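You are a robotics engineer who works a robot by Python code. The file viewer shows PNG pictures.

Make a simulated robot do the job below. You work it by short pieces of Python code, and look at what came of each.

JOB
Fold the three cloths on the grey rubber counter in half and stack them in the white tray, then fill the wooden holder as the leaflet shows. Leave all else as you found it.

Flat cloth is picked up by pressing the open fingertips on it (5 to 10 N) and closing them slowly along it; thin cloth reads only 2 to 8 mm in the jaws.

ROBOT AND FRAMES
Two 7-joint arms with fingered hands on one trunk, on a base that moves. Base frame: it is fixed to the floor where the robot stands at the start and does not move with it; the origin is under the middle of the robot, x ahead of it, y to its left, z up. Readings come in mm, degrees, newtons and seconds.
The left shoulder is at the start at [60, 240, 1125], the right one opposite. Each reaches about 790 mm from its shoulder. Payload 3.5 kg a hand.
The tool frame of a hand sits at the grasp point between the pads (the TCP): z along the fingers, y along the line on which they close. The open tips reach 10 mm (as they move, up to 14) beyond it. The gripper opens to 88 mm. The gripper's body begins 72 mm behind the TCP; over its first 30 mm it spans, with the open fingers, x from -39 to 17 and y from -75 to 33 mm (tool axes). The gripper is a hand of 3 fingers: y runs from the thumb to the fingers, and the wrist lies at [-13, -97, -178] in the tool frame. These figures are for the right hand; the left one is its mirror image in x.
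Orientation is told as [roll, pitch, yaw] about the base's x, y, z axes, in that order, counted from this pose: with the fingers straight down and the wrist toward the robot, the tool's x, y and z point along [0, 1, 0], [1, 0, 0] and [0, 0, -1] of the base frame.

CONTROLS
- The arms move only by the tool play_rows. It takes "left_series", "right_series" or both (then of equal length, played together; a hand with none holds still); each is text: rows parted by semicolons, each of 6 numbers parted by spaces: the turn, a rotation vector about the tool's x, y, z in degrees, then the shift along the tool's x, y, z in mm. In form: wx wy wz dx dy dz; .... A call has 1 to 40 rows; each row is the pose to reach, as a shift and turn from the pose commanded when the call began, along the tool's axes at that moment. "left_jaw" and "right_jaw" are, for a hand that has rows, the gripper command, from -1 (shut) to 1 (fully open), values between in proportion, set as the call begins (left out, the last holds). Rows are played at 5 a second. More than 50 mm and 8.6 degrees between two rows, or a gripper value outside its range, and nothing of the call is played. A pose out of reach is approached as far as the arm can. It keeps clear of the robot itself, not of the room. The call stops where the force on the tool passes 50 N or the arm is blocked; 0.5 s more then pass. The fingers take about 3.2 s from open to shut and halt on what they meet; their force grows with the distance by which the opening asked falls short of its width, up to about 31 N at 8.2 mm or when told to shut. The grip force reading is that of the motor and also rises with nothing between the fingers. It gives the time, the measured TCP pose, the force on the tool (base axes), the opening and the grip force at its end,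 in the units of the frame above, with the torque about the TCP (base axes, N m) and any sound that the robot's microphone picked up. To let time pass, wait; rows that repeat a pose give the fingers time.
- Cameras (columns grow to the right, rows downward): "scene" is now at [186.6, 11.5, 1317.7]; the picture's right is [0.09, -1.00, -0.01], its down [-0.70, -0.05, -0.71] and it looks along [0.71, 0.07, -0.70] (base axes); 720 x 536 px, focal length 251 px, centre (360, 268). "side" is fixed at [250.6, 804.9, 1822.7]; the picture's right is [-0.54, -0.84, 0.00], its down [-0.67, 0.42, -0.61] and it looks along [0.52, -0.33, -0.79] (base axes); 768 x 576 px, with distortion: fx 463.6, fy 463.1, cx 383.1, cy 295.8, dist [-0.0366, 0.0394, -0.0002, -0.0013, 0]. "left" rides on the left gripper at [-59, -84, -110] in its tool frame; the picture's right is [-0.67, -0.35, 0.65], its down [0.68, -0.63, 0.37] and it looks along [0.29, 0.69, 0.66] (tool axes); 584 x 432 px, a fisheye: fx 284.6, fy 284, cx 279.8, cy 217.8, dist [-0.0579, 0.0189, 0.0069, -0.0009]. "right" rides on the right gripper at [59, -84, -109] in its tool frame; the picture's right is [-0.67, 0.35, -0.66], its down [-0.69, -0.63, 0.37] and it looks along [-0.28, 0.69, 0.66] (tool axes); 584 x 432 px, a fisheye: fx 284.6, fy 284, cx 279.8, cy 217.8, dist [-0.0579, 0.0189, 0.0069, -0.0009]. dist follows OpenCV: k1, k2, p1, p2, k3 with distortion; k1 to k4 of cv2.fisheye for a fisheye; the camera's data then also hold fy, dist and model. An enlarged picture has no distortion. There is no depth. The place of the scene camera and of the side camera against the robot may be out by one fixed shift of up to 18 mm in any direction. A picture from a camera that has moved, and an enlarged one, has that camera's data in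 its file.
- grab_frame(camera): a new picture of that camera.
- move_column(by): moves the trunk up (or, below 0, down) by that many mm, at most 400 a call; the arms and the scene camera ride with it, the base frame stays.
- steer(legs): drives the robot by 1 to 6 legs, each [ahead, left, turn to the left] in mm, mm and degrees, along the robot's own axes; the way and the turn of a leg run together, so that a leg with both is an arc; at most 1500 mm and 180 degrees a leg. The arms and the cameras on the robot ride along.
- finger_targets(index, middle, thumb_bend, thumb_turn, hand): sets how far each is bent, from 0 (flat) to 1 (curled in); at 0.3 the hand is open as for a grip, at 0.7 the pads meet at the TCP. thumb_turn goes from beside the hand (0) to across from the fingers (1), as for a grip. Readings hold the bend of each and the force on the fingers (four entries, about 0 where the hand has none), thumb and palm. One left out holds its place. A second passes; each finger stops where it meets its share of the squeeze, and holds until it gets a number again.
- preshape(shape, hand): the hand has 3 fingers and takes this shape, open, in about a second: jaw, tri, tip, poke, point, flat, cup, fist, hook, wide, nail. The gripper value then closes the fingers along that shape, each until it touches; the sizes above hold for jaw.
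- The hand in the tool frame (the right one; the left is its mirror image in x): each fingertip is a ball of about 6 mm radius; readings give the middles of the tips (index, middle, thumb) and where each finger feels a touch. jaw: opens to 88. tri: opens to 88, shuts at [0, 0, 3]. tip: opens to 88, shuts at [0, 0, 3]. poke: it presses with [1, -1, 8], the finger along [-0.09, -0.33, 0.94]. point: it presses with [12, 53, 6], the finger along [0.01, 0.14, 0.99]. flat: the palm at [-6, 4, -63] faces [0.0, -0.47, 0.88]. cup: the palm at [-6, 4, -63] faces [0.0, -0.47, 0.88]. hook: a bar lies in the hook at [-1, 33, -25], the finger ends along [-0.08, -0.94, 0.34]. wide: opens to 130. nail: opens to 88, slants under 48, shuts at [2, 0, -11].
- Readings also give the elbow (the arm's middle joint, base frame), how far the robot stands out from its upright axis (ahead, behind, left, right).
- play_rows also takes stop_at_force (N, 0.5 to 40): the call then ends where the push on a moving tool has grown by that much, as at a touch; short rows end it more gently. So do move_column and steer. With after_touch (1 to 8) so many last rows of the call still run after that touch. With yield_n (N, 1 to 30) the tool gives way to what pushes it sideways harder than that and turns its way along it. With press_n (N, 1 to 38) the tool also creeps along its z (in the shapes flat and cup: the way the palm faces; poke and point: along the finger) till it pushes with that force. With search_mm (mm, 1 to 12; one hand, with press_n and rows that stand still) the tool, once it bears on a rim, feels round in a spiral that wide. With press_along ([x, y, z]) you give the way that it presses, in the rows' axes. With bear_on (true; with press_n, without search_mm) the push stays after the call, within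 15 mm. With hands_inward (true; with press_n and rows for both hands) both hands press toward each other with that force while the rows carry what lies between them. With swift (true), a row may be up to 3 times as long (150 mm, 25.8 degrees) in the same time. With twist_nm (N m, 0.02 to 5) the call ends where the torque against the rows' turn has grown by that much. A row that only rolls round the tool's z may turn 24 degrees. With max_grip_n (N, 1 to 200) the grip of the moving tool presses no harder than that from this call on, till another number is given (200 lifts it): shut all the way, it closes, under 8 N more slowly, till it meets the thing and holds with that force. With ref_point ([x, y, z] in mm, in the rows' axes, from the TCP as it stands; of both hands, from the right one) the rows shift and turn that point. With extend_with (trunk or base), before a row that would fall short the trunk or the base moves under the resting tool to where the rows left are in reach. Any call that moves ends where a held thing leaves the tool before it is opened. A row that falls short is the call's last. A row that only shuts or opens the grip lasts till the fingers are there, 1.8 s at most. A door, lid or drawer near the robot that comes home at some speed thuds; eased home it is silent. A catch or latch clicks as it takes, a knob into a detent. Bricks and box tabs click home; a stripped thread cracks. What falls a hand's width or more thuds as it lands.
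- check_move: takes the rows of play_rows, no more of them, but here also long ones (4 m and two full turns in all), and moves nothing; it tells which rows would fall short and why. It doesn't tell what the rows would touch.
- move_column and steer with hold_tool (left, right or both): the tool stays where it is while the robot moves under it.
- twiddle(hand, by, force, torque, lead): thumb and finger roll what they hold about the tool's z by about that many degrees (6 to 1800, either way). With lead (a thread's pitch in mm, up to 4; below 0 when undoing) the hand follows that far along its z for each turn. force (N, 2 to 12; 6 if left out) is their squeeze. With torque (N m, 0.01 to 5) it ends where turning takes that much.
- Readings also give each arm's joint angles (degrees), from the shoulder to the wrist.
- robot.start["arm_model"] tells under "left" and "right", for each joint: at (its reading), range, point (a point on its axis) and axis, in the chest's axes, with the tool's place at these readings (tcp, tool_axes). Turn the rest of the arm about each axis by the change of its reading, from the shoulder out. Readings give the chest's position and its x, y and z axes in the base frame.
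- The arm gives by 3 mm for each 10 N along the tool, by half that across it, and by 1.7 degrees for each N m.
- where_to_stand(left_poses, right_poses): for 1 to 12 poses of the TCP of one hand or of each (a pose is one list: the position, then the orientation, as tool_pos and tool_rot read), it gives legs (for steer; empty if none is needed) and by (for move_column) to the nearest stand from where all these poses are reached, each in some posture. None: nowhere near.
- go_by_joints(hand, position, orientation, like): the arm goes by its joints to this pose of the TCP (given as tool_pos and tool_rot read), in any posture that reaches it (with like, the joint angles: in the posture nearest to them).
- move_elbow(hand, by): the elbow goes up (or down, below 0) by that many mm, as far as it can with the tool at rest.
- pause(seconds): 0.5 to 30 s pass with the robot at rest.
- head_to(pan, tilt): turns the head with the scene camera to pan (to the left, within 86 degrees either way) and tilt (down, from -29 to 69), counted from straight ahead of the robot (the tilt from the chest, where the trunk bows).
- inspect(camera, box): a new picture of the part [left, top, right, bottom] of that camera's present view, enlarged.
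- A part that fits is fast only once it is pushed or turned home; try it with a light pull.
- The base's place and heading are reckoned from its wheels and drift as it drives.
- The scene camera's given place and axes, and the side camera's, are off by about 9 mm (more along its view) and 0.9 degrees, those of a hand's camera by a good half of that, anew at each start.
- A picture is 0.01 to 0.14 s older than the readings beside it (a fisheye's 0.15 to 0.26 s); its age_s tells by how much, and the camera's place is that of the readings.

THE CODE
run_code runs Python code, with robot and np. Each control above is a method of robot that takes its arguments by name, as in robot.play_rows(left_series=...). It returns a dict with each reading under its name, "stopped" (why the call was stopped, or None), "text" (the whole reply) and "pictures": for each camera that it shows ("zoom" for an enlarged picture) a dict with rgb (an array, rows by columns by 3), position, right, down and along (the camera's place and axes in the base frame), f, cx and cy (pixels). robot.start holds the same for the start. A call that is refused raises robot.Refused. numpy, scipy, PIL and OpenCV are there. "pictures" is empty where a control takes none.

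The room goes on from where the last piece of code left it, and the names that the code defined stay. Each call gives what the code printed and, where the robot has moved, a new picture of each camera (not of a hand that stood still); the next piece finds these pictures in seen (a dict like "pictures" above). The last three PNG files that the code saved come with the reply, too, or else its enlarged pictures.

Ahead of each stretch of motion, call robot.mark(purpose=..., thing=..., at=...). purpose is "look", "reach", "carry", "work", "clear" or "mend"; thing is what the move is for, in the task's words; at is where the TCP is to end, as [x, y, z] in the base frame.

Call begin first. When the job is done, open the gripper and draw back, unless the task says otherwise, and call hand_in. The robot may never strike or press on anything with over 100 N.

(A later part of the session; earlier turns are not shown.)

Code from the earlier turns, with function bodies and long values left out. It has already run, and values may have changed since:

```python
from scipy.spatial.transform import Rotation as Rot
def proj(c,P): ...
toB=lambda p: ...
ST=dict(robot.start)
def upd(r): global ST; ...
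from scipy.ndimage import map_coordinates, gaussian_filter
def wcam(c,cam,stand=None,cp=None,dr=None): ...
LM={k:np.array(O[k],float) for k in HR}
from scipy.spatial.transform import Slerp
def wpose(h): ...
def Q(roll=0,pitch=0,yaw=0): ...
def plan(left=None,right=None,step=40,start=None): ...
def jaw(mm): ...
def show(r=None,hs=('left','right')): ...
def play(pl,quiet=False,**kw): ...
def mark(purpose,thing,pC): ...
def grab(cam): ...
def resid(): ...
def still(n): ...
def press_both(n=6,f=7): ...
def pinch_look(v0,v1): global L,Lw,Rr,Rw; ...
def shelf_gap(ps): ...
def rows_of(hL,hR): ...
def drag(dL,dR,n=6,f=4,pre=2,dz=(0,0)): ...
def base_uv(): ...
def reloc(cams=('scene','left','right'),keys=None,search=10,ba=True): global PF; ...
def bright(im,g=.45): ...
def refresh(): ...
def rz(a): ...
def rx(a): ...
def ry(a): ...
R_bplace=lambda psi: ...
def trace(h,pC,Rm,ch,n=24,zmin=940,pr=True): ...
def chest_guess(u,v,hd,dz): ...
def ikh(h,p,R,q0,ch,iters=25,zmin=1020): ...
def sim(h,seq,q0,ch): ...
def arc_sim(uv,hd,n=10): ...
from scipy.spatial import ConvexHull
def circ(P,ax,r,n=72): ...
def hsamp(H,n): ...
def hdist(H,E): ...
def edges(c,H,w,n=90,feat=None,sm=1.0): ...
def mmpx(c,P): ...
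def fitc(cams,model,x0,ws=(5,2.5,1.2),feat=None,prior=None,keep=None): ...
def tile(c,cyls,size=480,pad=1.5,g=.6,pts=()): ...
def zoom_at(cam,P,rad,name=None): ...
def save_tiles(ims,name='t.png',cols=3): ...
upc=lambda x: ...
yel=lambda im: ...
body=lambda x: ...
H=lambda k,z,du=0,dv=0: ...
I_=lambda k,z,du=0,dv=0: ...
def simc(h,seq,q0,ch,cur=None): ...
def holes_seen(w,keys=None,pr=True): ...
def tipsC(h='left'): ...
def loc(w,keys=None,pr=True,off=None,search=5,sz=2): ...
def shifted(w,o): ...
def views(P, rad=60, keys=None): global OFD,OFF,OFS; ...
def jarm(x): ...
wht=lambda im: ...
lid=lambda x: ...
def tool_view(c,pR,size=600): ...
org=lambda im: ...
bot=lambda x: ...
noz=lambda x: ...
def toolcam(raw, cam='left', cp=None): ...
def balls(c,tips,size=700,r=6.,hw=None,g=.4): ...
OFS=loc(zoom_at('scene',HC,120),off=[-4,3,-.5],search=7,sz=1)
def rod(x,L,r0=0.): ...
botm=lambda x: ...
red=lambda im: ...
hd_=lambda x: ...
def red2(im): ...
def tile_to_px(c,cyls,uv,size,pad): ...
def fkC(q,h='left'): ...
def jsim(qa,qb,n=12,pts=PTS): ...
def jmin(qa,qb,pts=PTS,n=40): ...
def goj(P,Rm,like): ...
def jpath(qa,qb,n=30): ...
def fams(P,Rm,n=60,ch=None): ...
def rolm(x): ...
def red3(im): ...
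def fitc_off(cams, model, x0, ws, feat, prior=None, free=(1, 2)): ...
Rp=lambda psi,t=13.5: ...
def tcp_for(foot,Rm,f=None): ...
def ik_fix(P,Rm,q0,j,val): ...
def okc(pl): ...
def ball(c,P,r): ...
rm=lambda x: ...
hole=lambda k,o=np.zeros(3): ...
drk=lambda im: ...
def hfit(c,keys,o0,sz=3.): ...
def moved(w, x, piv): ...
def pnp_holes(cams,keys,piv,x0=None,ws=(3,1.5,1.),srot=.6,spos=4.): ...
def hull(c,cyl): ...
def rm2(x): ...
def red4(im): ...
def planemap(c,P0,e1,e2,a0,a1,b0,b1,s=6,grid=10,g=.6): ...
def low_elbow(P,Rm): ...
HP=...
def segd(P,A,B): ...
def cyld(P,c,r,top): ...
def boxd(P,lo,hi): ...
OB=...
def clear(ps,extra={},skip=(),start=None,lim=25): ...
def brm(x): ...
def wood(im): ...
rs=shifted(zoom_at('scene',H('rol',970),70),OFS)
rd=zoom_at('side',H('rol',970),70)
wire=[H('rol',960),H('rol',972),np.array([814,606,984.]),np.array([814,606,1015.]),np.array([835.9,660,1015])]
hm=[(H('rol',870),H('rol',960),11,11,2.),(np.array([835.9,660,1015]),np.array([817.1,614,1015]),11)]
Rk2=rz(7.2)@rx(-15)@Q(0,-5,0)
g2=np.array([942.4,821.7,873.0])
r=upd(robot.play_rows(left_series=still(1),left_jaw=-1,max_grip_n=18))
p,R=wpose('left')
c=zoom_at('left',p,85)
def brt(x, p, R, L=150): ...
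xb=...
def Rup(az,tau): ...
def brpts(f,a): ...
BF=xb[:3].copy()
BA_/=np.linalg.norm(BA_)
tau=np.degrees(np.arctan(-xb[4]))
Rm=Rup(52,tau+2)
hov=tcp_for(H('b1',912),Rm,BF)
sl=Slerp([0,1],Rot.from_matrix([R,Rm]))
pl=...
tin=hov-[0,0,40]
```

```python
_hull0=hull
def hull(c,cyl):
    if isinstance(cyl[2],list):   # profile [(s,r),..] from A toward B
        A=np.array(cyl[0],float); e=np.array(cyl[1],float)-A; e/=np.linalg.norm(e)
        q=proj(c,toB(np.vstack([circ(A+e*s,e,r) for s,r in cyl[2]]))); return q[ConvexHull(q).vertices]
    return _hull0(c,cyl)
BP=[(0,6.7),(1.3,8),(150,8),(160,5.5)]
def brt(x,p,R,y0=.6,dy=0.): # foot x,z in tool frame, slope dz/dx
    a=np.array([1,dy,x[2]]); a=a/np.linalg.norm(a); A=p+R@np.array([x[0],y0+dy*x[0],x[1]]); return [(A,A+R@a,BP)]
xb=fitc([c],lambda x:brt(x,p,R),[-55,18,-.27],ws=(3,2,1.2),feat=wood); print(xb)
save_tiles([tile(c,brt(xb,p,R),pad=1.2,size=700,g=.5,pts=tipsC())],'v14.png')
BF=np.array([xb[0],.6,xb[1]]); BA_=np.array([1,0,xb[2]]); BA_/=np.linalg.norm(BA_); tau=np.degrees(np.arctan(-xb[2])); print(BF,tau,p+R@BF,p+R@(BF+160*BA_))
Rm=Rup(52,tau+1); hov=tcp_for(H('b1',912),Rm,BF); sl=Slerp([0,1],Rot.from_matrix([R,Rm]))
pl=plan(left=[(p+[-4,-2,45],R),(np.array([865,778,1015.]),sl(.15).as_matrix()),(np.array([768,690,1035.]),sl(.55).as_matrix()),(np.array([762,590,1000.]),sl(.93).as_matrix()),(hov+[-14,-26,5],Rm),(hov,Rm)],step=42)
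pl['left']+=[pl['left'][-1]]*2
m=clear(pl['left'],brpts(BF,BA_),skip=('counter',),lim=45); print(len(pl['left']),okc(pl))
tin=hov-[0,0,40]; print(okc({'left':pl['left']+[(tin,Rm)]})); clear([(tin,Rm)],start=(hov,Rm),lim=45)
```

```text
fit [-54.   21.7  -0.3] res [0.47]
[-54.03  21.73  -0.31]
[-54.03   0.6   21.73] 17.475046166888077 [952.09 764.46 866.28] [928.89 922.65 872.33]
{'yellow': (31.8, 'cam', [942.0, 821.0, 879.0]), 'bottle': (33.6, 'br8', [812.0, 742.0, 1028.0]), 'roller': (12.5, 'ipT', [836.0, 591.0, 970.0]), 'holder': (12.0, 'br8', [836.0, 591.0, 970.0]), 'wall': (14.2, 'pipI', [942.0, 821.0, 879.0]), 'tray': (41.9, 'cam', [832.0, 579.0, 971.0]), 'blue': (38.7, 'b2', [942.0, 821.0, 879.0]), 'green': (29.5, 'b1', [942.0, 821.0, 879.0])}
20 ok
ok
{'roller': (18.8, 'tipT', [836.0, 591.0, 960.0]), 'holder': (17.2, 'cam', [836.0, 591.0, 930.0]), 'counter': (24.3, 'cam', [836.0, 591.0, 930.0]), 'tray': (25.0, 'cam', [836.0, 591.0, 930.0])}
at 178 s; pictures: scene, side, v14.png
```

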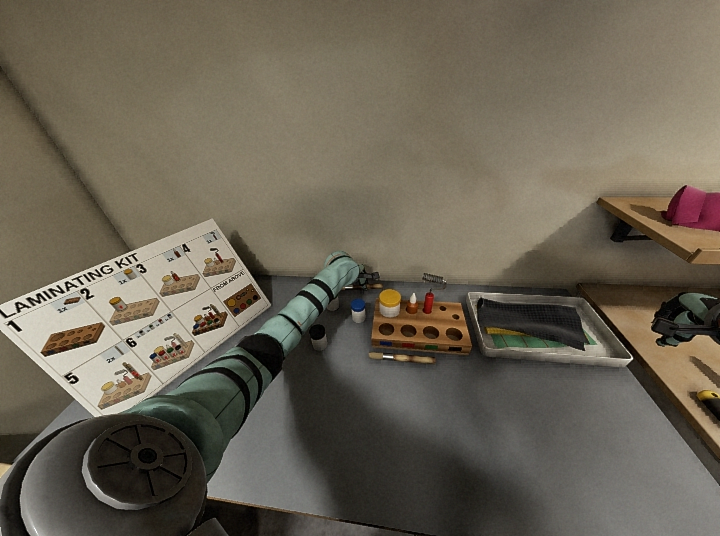

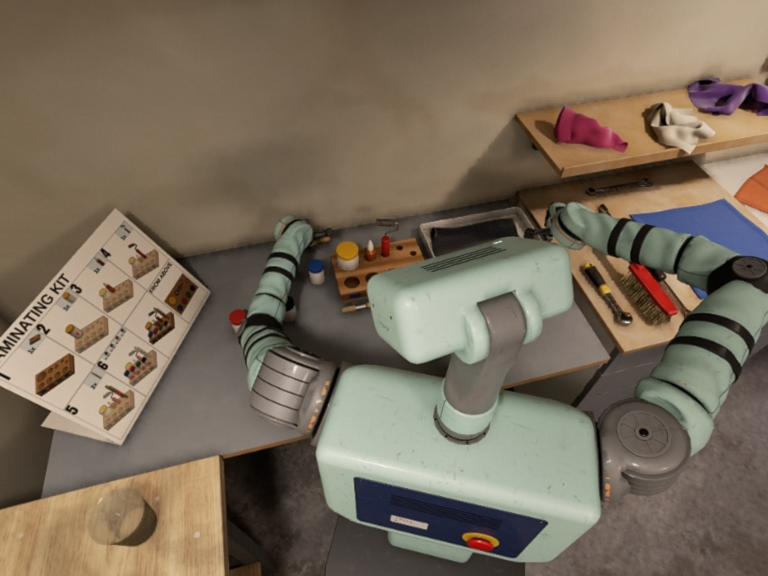

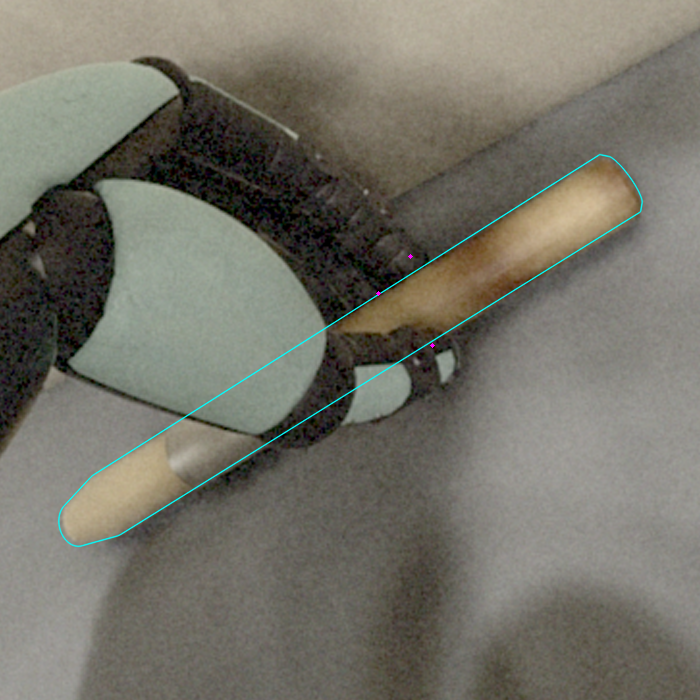

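```python
BF=np.array([-54.2,-1.5,19.]); BA_=np.array([1,.025,-np.tan(np.radians(17))]); BA_/=np.linalg.norm(BA_)
def upright(Rm,a):
    w=Rm@a; ax=np.cross(w,[0,0,1.]); return Rot.from_rotvec(ax/max(np.linalg.norm(ax),1e-9)*np.arccos(np.clip(w[2],-1,1))).as_matrix()@Rm
Rm=upright(Rup(52,17),BA_); hov=tcp_for(H('b1',911),Rm,BF); sl=Slerp([0,1],Rot.from_matrix([R,Rm]))
pl=plan(left=[(p+[-4,-2,45],R),(np.array([865,778,1015.]),sl(.15).as_matrix()),(np.array([768,690,1035.]),sl(.55).as_matrix()),(np.array([762,590,1000.]),sl(.93).as_matrix()),(hov+[-14,-26,5],Rm),(hov,Rm)],step=42)
pl['left']+=[pl['left'][-1]]*2
m=clear(pl['left'],brpts(BF,BA_),skip=('counter',)); s=okc(pl); print(s)
if s=='ok' and m>8:
    mark('carry','back brush',hov-[0,0,40]); play(pl)
```

```text
{'roller': (13.7, 'br120', [838.0, 591.0, 968.0]), 'holder': (11.0, 'br8', [838.0, 591.0, 968.0]), 'wall': (14.2, 'pipI', [942.0, 821.0, 878.0])}
ok
stopped: None ["left joints allow a turn about the tool's z of: [70.0, -40.0]"]
left C [838.2 591.  968.8] rpy [ 73.   -1.3 -37.9] F [ 0.5 -3.3 -1.4] w 8.9 g 18.2 elb [ 592.  787. 1099.] q [68.7, 20.1, -69.4, 60.6, 28.2, -111.2, 59.4]
    tips [[-4.7, 11.4, 2.6], [8.6, 12.4, 4.2], [0.6, -10.0, 3.0]] ff [9.5, 8.0, 0.0, 0.0, 17.4, 0.0]
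base [182.7 715.9] -27.9 chest [ 180.  713. 1211.] t 183.2
at 183 s; pictures: scene, left, side
```

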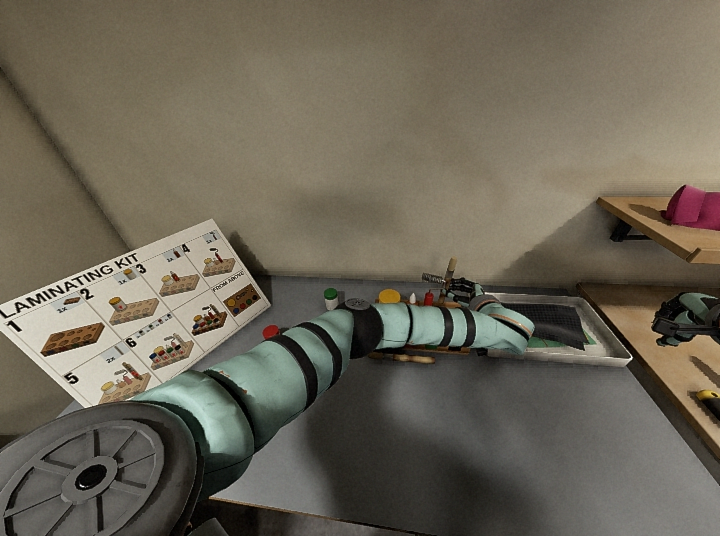

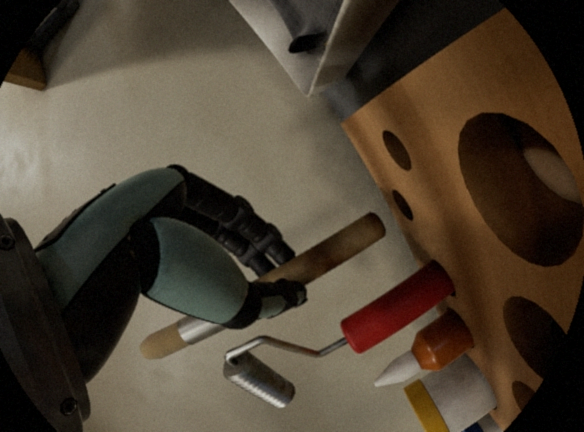

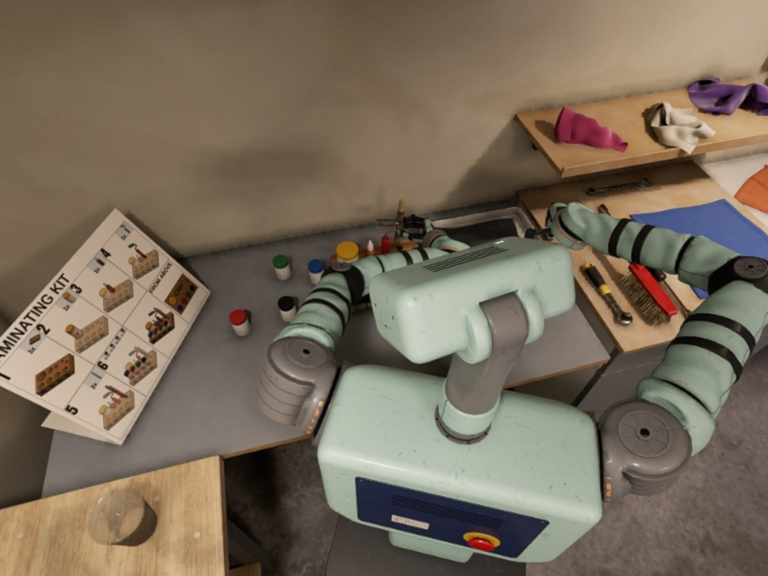

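```python
p,R=wpose('left'); F=p+R@BF
cfull=wcam(grab('left'),'left'); cz=zoom_at('left',F+[0,0,65],85); cf=zoom_at('left',F+[-10,-5,-5],45); cs_=shifted(zoom_at('scene',F+[0,0,70],100),OFS); cd_=zoom_at('side',F+[0,0,50],100)
xL=pnp_holes([cf,cfull],[['b1','b2'],['black','green']],p,[1,0,1.5,0,0,0])
def brw(x):
    A=np.array(x[:3]); return [(A,A+[x[3],x[4],100.],BP)]
x0=[F[0]+1,F[1],F[2]+1.5,0,0]
V={'left':moved(cz,xL,p),'foot':moved(cf,xL,p),'scene':cs_,'side':cd_}
ims=[tile(V[k],brw(x0)+hole('b1')+hole('b2'),pad=1.15,size=600,g=.5) for k in ('left','scene','side')]+[tile(V['foot'],hole('b1')+hole('b2')+[(F,F+[0,0,20],8)],pad=1.3,size=600,g=.5),tile(moved(cfull,xL,p),hole('b1')+hole('b2')+hole('black')+hole('green'),pad=1.1,size=600,g=.5),tile(cd_,hole('b1')+hole('b2')+hole('rol')+[(F,F+[0,0,20],8)],pad=1.2,size=600)]
save_tiles(ims,'v15.png')
```

```text
pnp [ 1.84 -0.29  0.82  0.18  0.31  0.45] [0.04, 0.12, 0.06, 0.1]
at 183 s; pictures: v15.png
```

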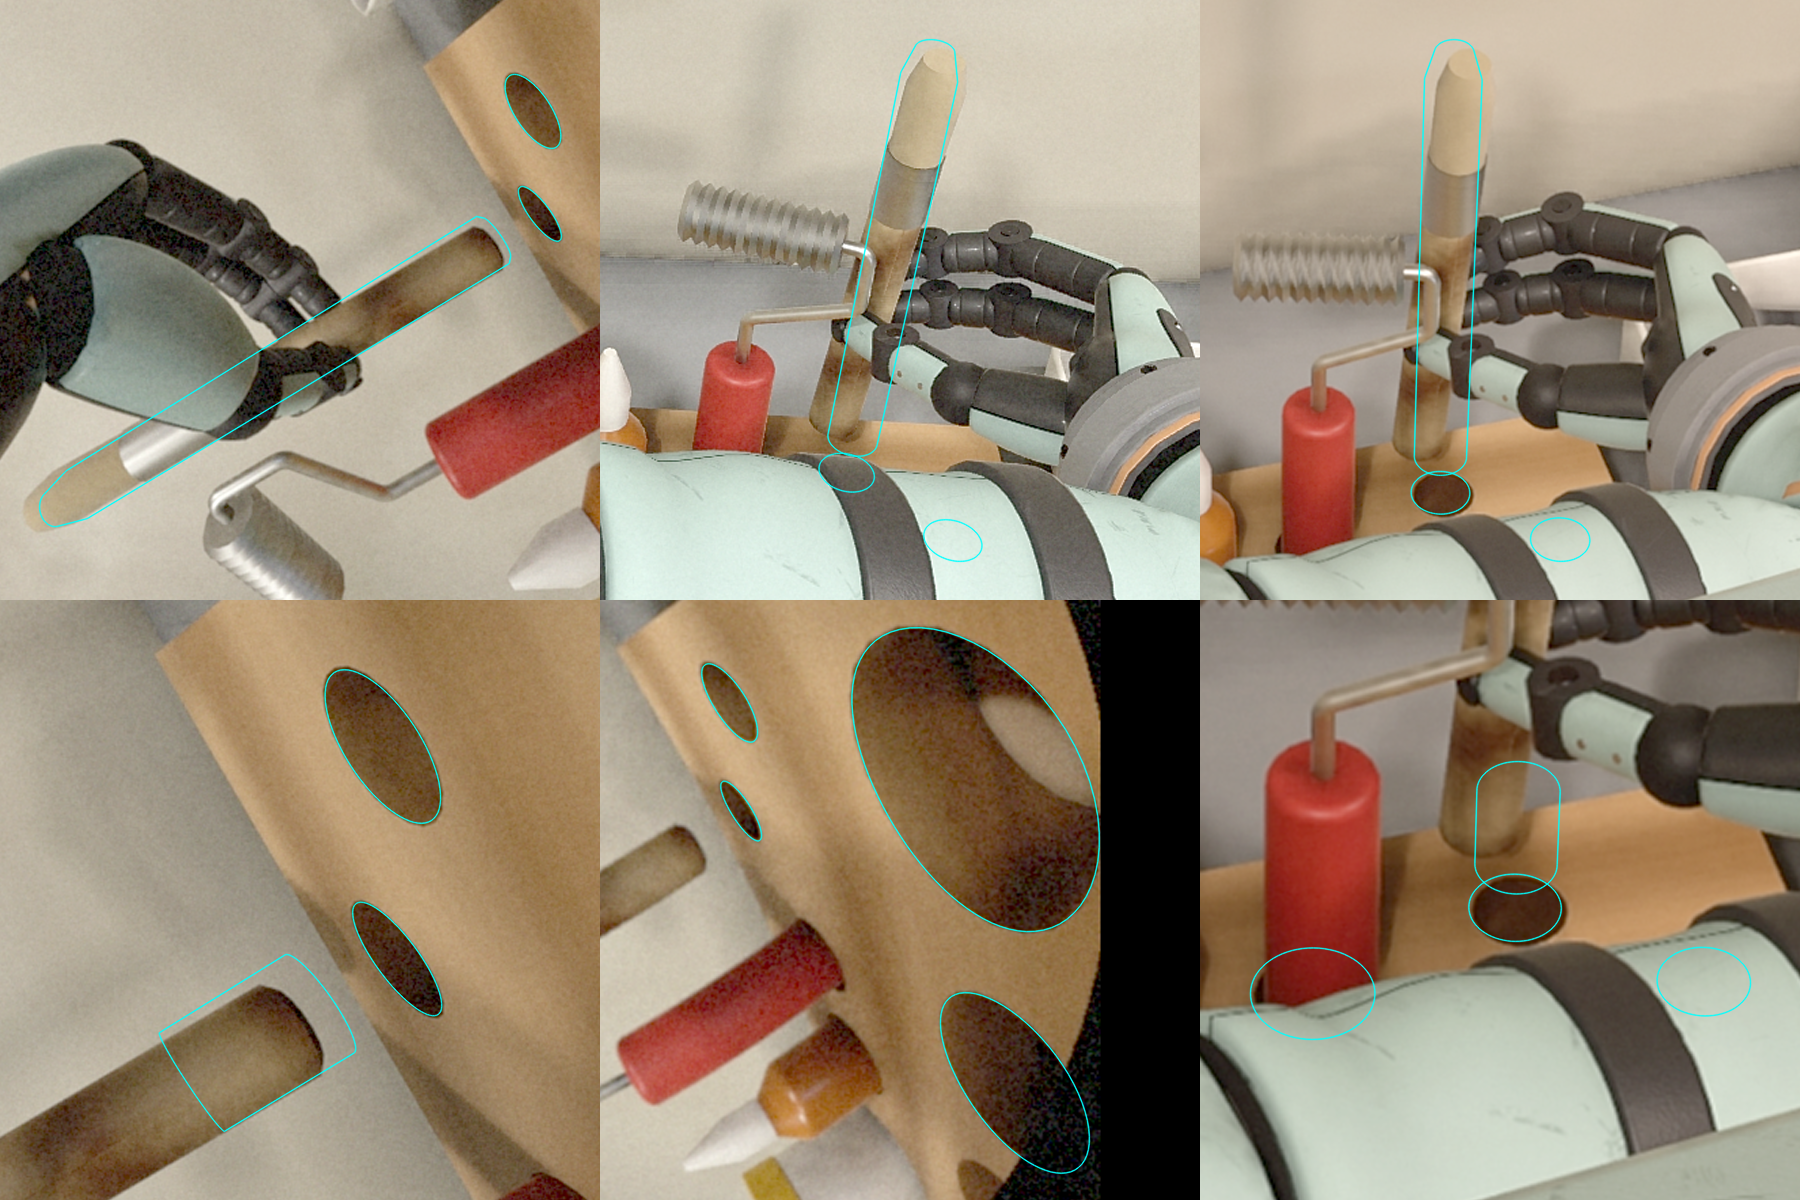

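```python
oD=hfit(cd_,['b1'],[0,-.8,0],sz=.01) ; oD=np.r_[oD[:2]+0*oD[2],oD[2]]; V['side']=shifted(cd_,oD)
x=np.array([843.5,598.5,914.5,-6,-7])
x=fitc(list(V.values()),brw,x,ws=(3,2,1.5,1),feat=None)
print('foot-hole',x[:2]-LM['hole_b1'][:2],'z',x[2],'tilt',np.degrees(x[3:5]/100))
ims=[tile(V[k],brw(x)+hole('b1')+hole('b2'),pad=1.15,size=600,g=.5) for k in ('left','scene','side')]+[tile(V['foot'],hole('b1')+hole('b2')+[(x[:3],x[:3]+np.array([x[3],x[4],100])*.2,8,8,1.3)],pad=1.3,size=600,g=.5)]
save_tiles(ims,'v15.png')
pt=p+xL[:3]; a=np.array([x[3],x[4],100.]); a/=np.linalg.norm(a); print('in tool: foot',R.T@(x[:3]-pt),'axis',R.T@a, 'at x=1',R.T@(x[:3]-pt)+R.T@a*60)
```

```text
fit [-1.1 -0.6  0. ] res [0.04]
fit [850.6 598.  913.4  -8.6  -4.8] res [0.18, 0.07, 0.23, 0.2]
foot-hole [11.76  5.01] z 913.4386587643193 tilt [-4.95 -2.73]
in tool: foot [-50.2    2.59  28.21] axis [ 0.93 -0.02 -0.38] at x=1 [5.36 1.63 5.56]
at 183 s; pictures: v15.png
```

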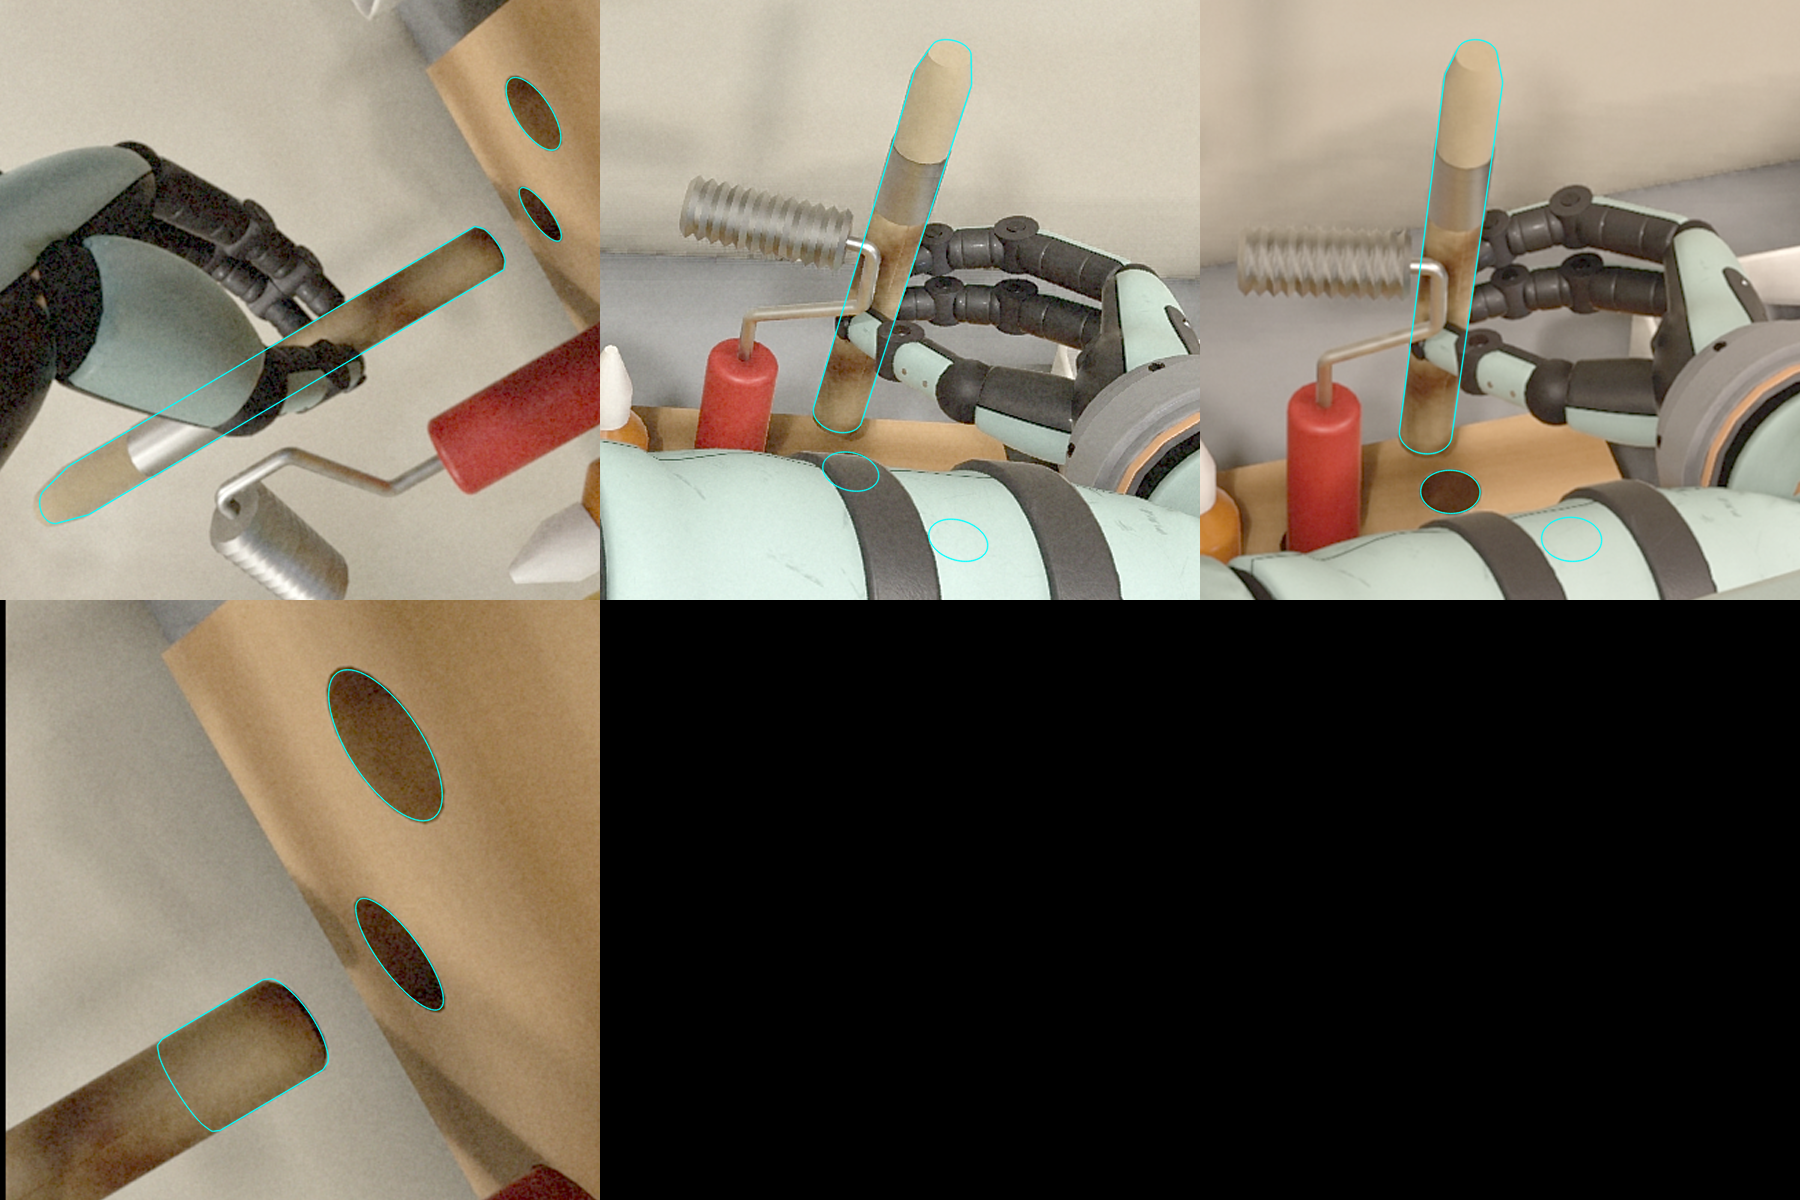

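```python
BFt=R.T@(x[:3]-p); BAt=R.T@a     # includes the hand's small offset from its told place
Rm=upright(R,BAt); hov=tcp_for(H('b1',904.5),Rm,BFt); print(hov)
pl=plan(left=[(hov,Rm)],step=12); pl['left']+=[pl['left'][-1]]*2
m=clear(pl['left'],brpts(BFt,BAt),skip=('counter',)); s=okc({'left':pl['left']+[(hov-[0,0,33],Rm)]}); print(s); clear([(hov-[0,0,33],Rm)],start=(hov,Rm))
if s=='ok' and m>3: play(pl)
p,R=wpose('left'); F=p+R@BFt
cfull=wcam(grab('left'),'left'); cz=zoom_at('left',F+[0,0,65],85); cf=zoom_at('left',F+[-10,-5,-3],45); cs_=shifted(zoom_at('scene',F+[0,0,70],100),OFS); cd_=shifted(zoom_at('side',F+[0,0,50],100),oD)
xL=pnp_holes([cf,cfull],[['b1','b2'],['black','green']],p,xL)
V={'left':moved(cz,xL,p),'foot':moved(cf,xL,p),'scene':cs_,'side':cd_}
x=fitc(list(V.values()),brw,[F[0],F[1],F[2],0,0],ws=(2.5,1.5,1)); print('foot-hole',x[:2]-LM['hole_b1'][:2],'z',x[2],'tilt',np.degrees(x[3:5]/100))
def brtiles(V,x,k):
    return [tile(V[n],brw(x)+hole(k),pad=1.15,size=450,g=.5) for n in ('left','scene','side')]+[tile(V['foot'],hole(k)+[(x[:3],x[:3]+np.array([x[3],x[4],100])*.2,8,8,1.3)],pad=1.3,size=450,g=.5)]
save_tiles(brtiles(V,x,'b1'),'v16.png',cols=4)
```

```text
[831.26 588.65 961.  ]
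{'roller': (11.5, 'br120', [831.0, 589.0, 961.0]), 'holder': (4.5, 'br8', [831.0, 589.0, 961.0])}
ok
{'roller': (20.9, 'tipT', [831.0, 589.0, 953.0]), 'holder': (16.0, 'tipI', [831.0, 589.0, 928.0])}
stopped: None ["left joints allow a turn about the tool's z of: [70.0, -50.0]"]
left C [830.9 588.4 960.7] rpy [ 67.6   1.1 -38. ] F [ 2.2 -1.6 -1.7] w 8.9 g 18.1 elb [ 593.  790. 1097.] q [68.0, 20.7, -66.4, 62.8, 31.6, -110.8, 58.2]
    tips [[-4.7, 11.4, 2.6], [8.6, 12.4, 4.2], [0.6, -10.0, 3.0]] ff [9.5, 8.0, 0.0, 0.0, 17.3, 0.0]
base [182.7 715.9] -27.9 chest [ 179.  713. 1211.] t 184.5
pnp [1.76 0.76 0.44 0.19 0.34 0.4 ] [0.07, 0.13, 0.06, 0.11]
fit [836.4 593.1 905.1   1.    0.2] res [0.29, 0.14, 0.3, 0.16]
foot-hole [-2.46  0.03] z 905.1217713968857 tilt [0.55 0.09]
at 185 s; pictures: scene, left, side, v16.png
```

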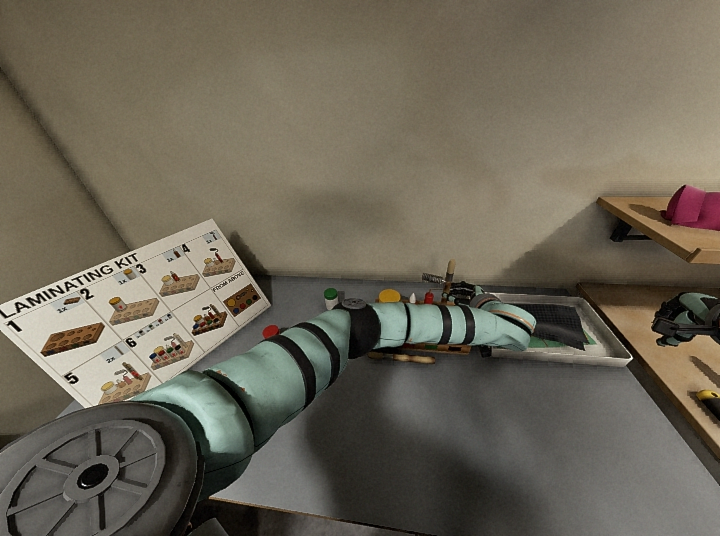

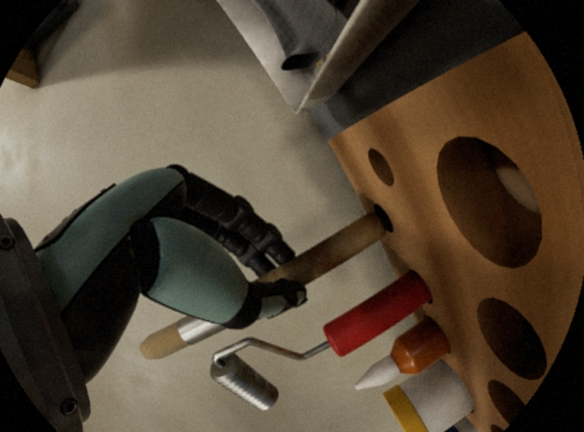

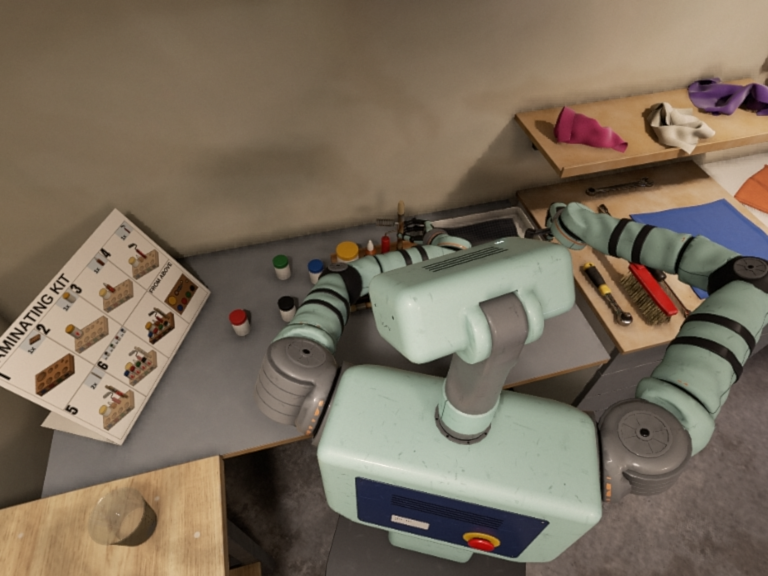

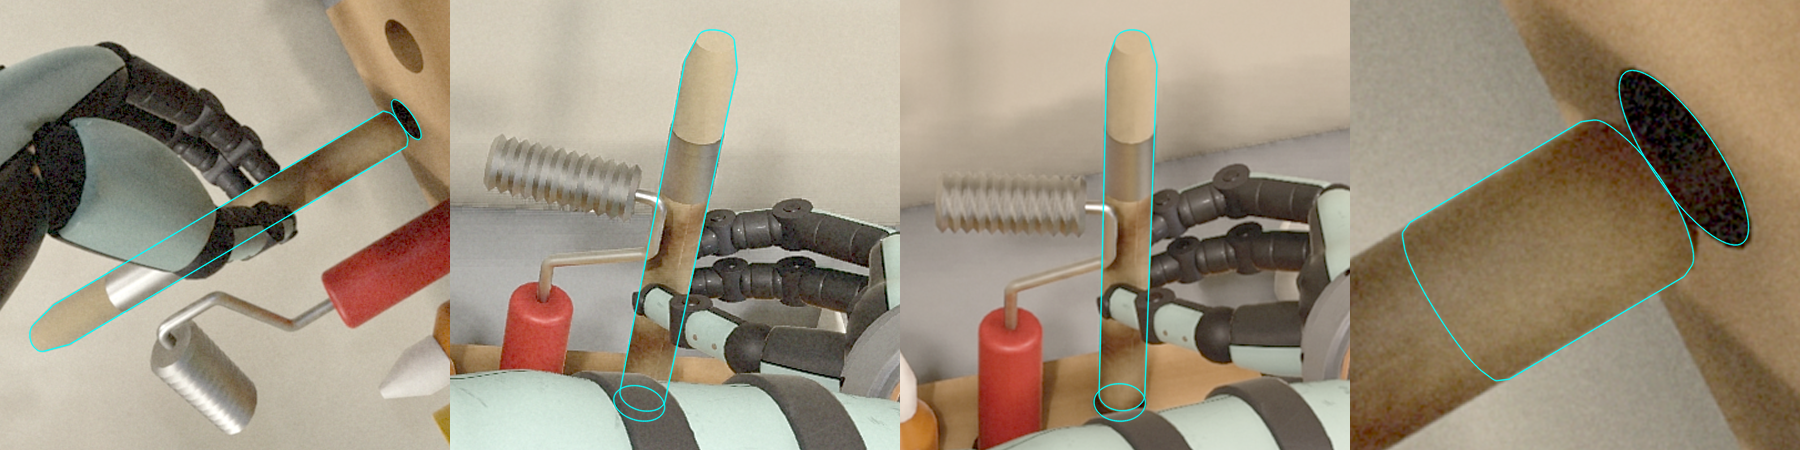

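```python
cd2=shifted(zoom_at('side',F,30),oD); cf2=moved(zoom_at('left',F,22),xL,p)
def footm(x): 
    A=np.array(x[:3]); return [(A,A+[.5,.1,100.],[(0,6.7),(1.3,8),(22,8)])]
alt=np.array([838.5,592.9,904.6])
ims=[tile(c,hole('b1')+footm(y),pad=1.2,size=450,g=.45) for y in (x,alt) for c in (cd2,cf2)]
ims+= [tile(c,hole('b1')+[(x[:3]+[0,0,22],x[:3]+[0,0,22.01],8)],pad=1.2,size=450,g=.45) for c in (cd2,cf2)]
save_tiles(ims,'v17.png',cols=4)
```

```text
at 185 s; pictures: v17.png
```

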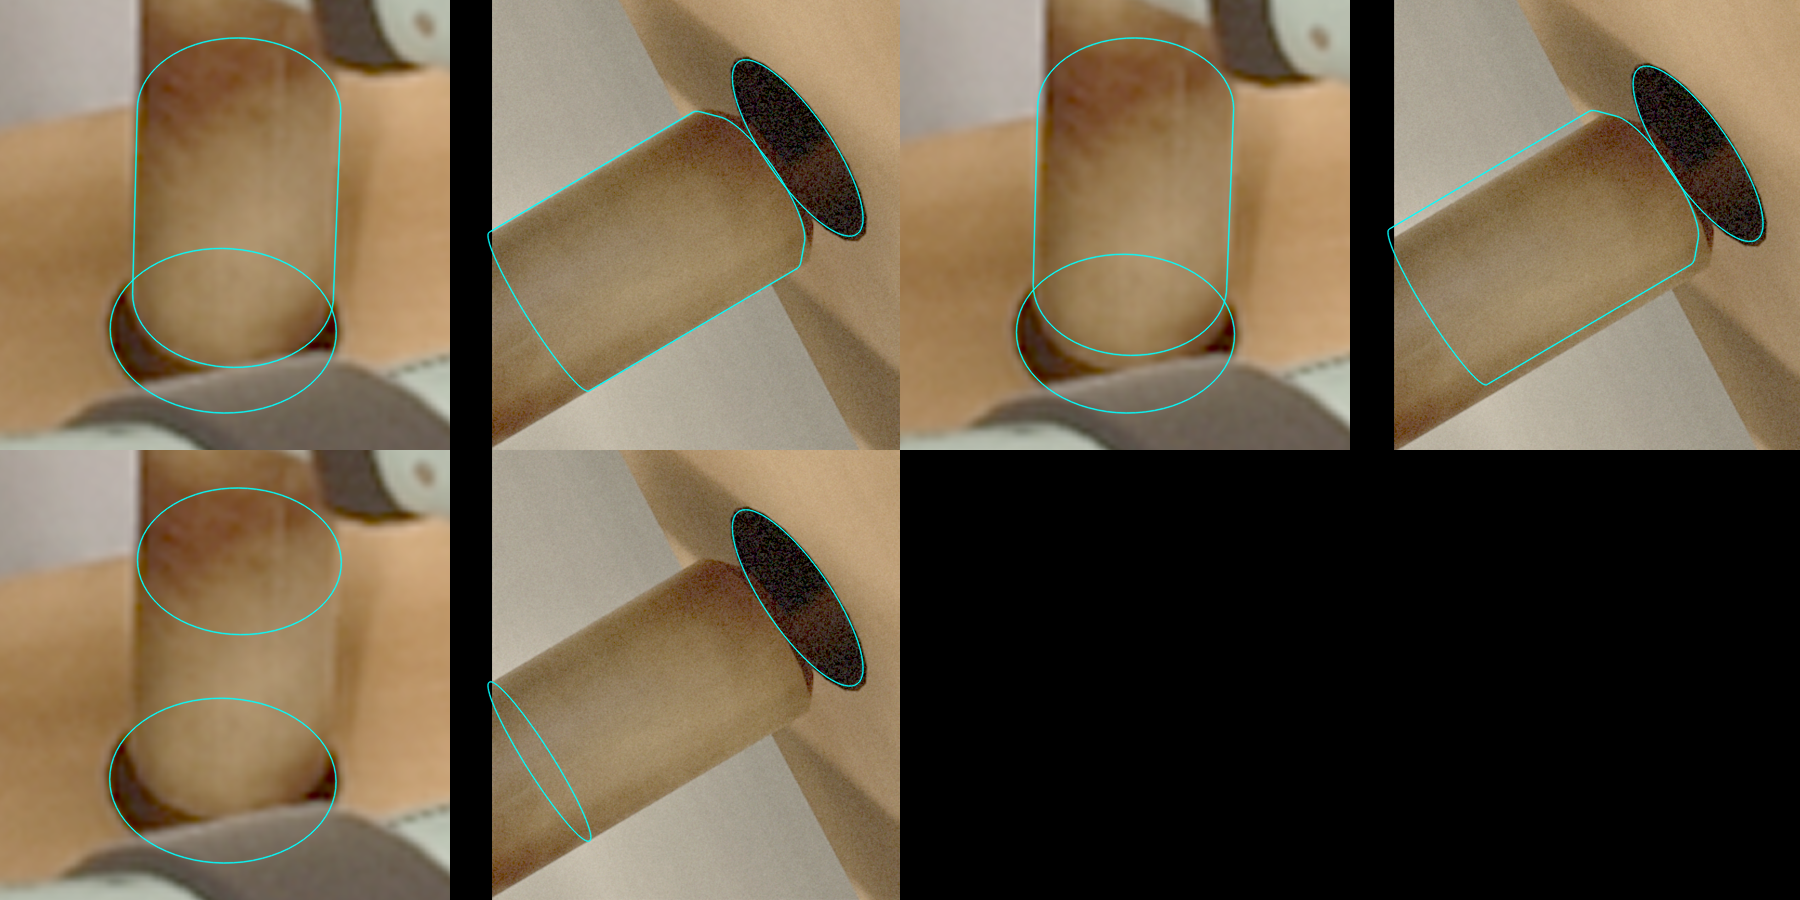

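```python
p,R=wpose('left'); t=p+[2.2,.1,0]
ps=[(t+[0,0,-z],R) for z in (1,4,8,12.5,17,21.5,26,30,33,34.5)]
clear(ps); print(okc({'left':ps}))
r=play({'left':ps},stop_at_force=5)
```

```text
{'roller': (21.0, 'tipT', [833.0, 588.0, 926.0]), 'holder': (14.2, 'tipI', [833.0, 588.0, 926.0])}
ok
stopped: None ["left joints allow a turn about the tool's z of: [60.0, -30.0]"]
left C [833.3 589.  926.3] rpy [ 67.7   1.1 -37.9] F [ 2.9 -2.2 -0.5] w 8.9 g 17.9 elb [ 583.  782. 1086.] q [66.8, 17.9, -69.1, 56.2, 28.1, -105.0, 59.1]
    tips [[-4.7, 11.4, 2.6], [8.6, 12.4, 4.2], [0.6, -10.0, 3.0]] ff [9.3, 8.4, 0.0, 0.1, 17.6, 0.1]
base [182.7 715.9] -27.9 chest [ 179.  713. 1211.] t 186.9
at 187 s; pictures: scene, left, side
```

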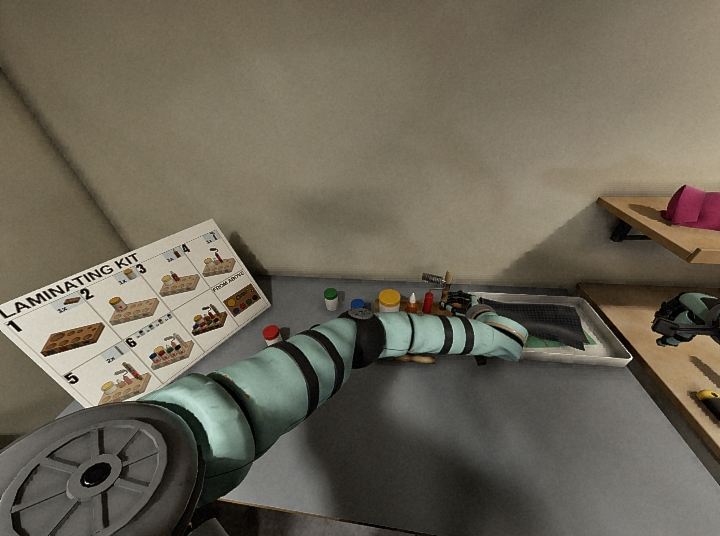

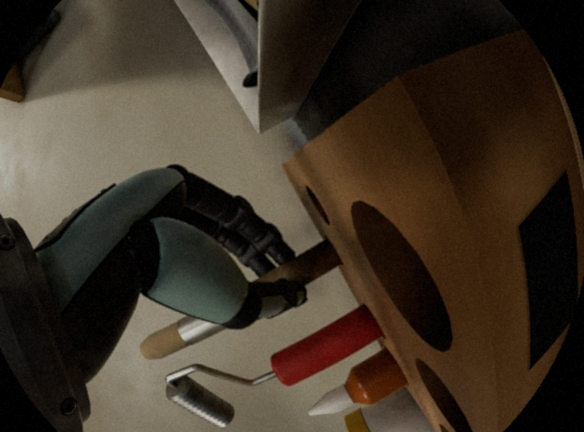

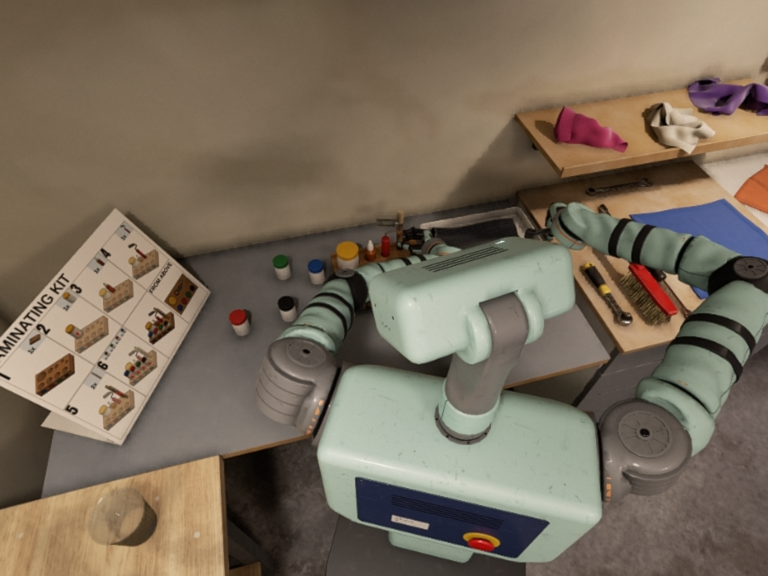

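```python
p,R=wpose('left'); z_=R[:,2]
OB['brushA']=lambda P:cyld(P,LM['hole_b1'],9,1030)
HP.update(tipF=([9,20,3],6),tipI=([-5,20,3],6),tipT=([0,-20,3],6.5),ipT=([0,-26,-14],7),mcpT=([0,-31,-38],10),pip=([9,31,-23],6.5),pipI=([-5,31,-23],6.5),dip=([9,26,-7],6),dipI=([-5,26,-7],6))
rel=[(p,R),(p,R),(p-4*z_,R),(p-16*z_+[0,0,1],R),(p-30*z_+[0,0,3],R)]
Rk1=rx(-6)@Q(0,-12,0); g1=np.array([686.8,715.,875.]); sl=Slerp([0,1],Rot.from_matrix([R,Rk1]))
pl=plan(left=[(np.array([770,565,968.]),sl(.15).as_matrix()),(np.array([712,630,975.]),sl(.62).as_matrix()),(np.array([684,702,935.]),sl(.97).as_matrix()),(g1+[-3,0,30],Rk1)],step=42,start={'left':rel[-1]})
pl['left']+=[pl['left'][-1]]*2
clear(rel); m=clear(pl['left'],start=rel[-1]); clear([(g1,Rk1)],start=pl['left'][-1]); s=okc({'left':rel+pl['left']+[(g1,Rk1)]}); print(s)
if s=='ok' and m>4:
    mark('clear','back brush',rel[-1][0]); play({'left':rel},left_jaw=jaw(28))
    mark('reach','front brush',g1); play(pl)
```

```text
{'roller': (16.8, 'tipT', [833.0, 589.0, 926.0]), 'holder': (14.2, 'tipI', [833.0, 589.0, 926.0]), 'brushA': (3.2, 'tipF', [833.0, 589.0, 926.0])}
{'holder': (11.8, 'tipF', [684.0, 715.0, 905.0]), 'brushA': (19.4, 'tipF', [812.0, 567.0, 944.0])}
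{'holder': (2.6, 'pip', [687.0, 715.0, 875.0]), 'counter': (-1.0, 'tipT', [687.0, 715.0, 875.0])}
ok
stopped: None ["left joints allow a turn about the tool's z of: [60.0, -30.0]"]
left C [816.6 566.  940.6] rpy [ 67.6   1.1 -38. ] F [ 2.7 -2.6 -3.1] w 29.4 g 0.0 elb [ 578.  765. 1093.] q [68.7, 15.0, -68.8, 55.6, 30.5, -108.8, 60.1]
    tips [[-5.0, 19.3, 3.6], [8.3, 19.8, 2.7], [1.1, -21.7, 2.5]] ff [0.1, 0.0, 0.0, 0.0, 0.0, 0.1]
base [182.7 715.9] -27.9 chest [ 179.  713. 1211.] t 189.2
stopped: None ["left joints allow a turn about the tool's z of: [330.0, -60.0]"]
left C [683.5 714.8 904.4] rpy [ -6.2 -12.    1.5] F [0.9 0.4 0. ] w 29.4 g 0.1 elb [477. 997. 962.] q [17.0, 33.2, -27.5, 124.5, 29.8, -112.6, 104.9]
    tips [[-5.0, 19.3, 3.6], [8.3, 19.8, 2.7], [1.1, -21.7, 2.5]] ff [0.0, 0.0, 0.0, 0.1, 0.0, 0.1]
base [182.7 715.9] -27.9 chest [ 179.  715. 1211.] t 193.0
at 193 s; pictures: scene, left, side
```

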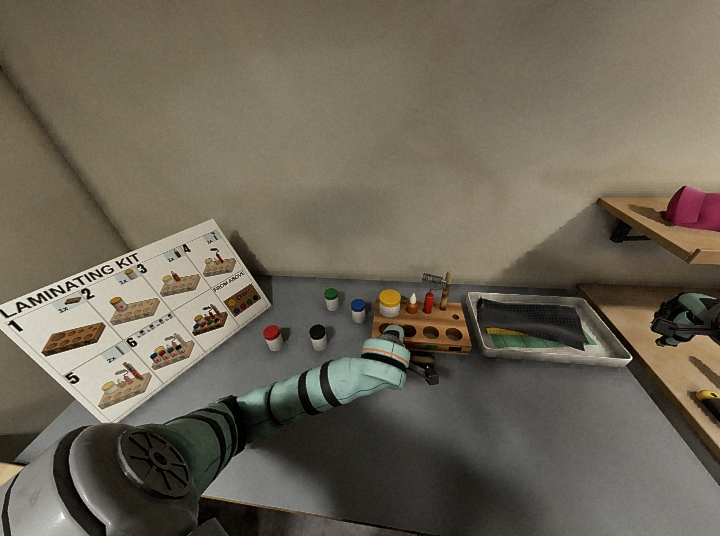

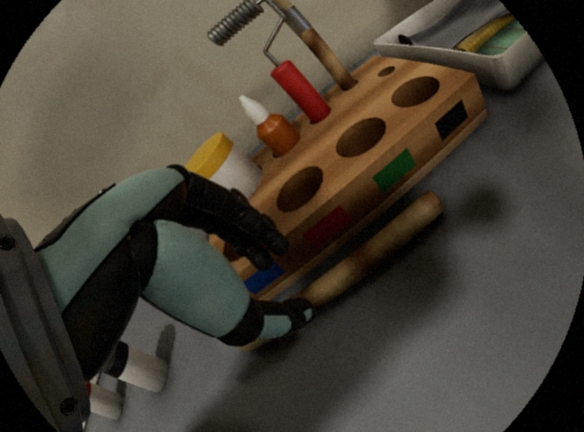

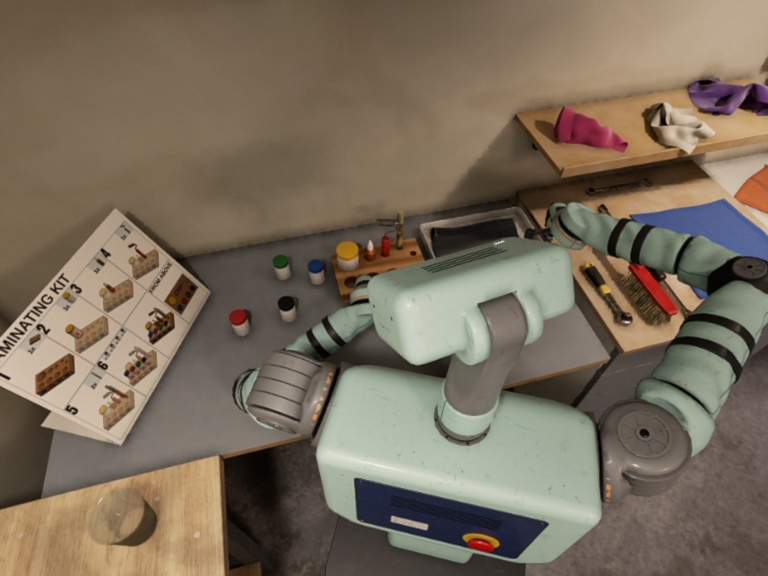

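```python
p,R=wpose('left'); cfull=wcam(grab('left'),'left'); c=zoom_at('left',np.array([692,700,872.]),90); ch_=zoom_at('left',H('green',900),80)
xL=pnp_holes([ch_,cfull],[['red','green','black'],['red','green','black','b2']],p)
c=moved(c,xL,p)
def brl(x):
    a=np.radians(x[2]); A=np.array([x[0],x[1],870.4]); return [(A,A+[-np.sin(a),np.cos(a),0],BP)]
xb=fitc([c],brl,[690.3,623.5,0],ws=(3,2,1.2),feat=wood)
face=[np.array([721,v,z]) for v in (640,680,700) for z in (862.4,900)]
save_tiles([tile(c,brl(xb),pad=1.15,size=900,g=.45,pts=face+[t+xL[:3] for t in tipsC()])],'v18.png')
```

```text
pnp [ 0.14 -0.1   1.41 -0.07 -0.12  0.05] [0.12, 0.14, 0.1, 0.23, 0.35, 0.45, 0.67]
fit [691.1 624.2   0.6] res [0.48]
at 193 s; pictures: v18.png
```

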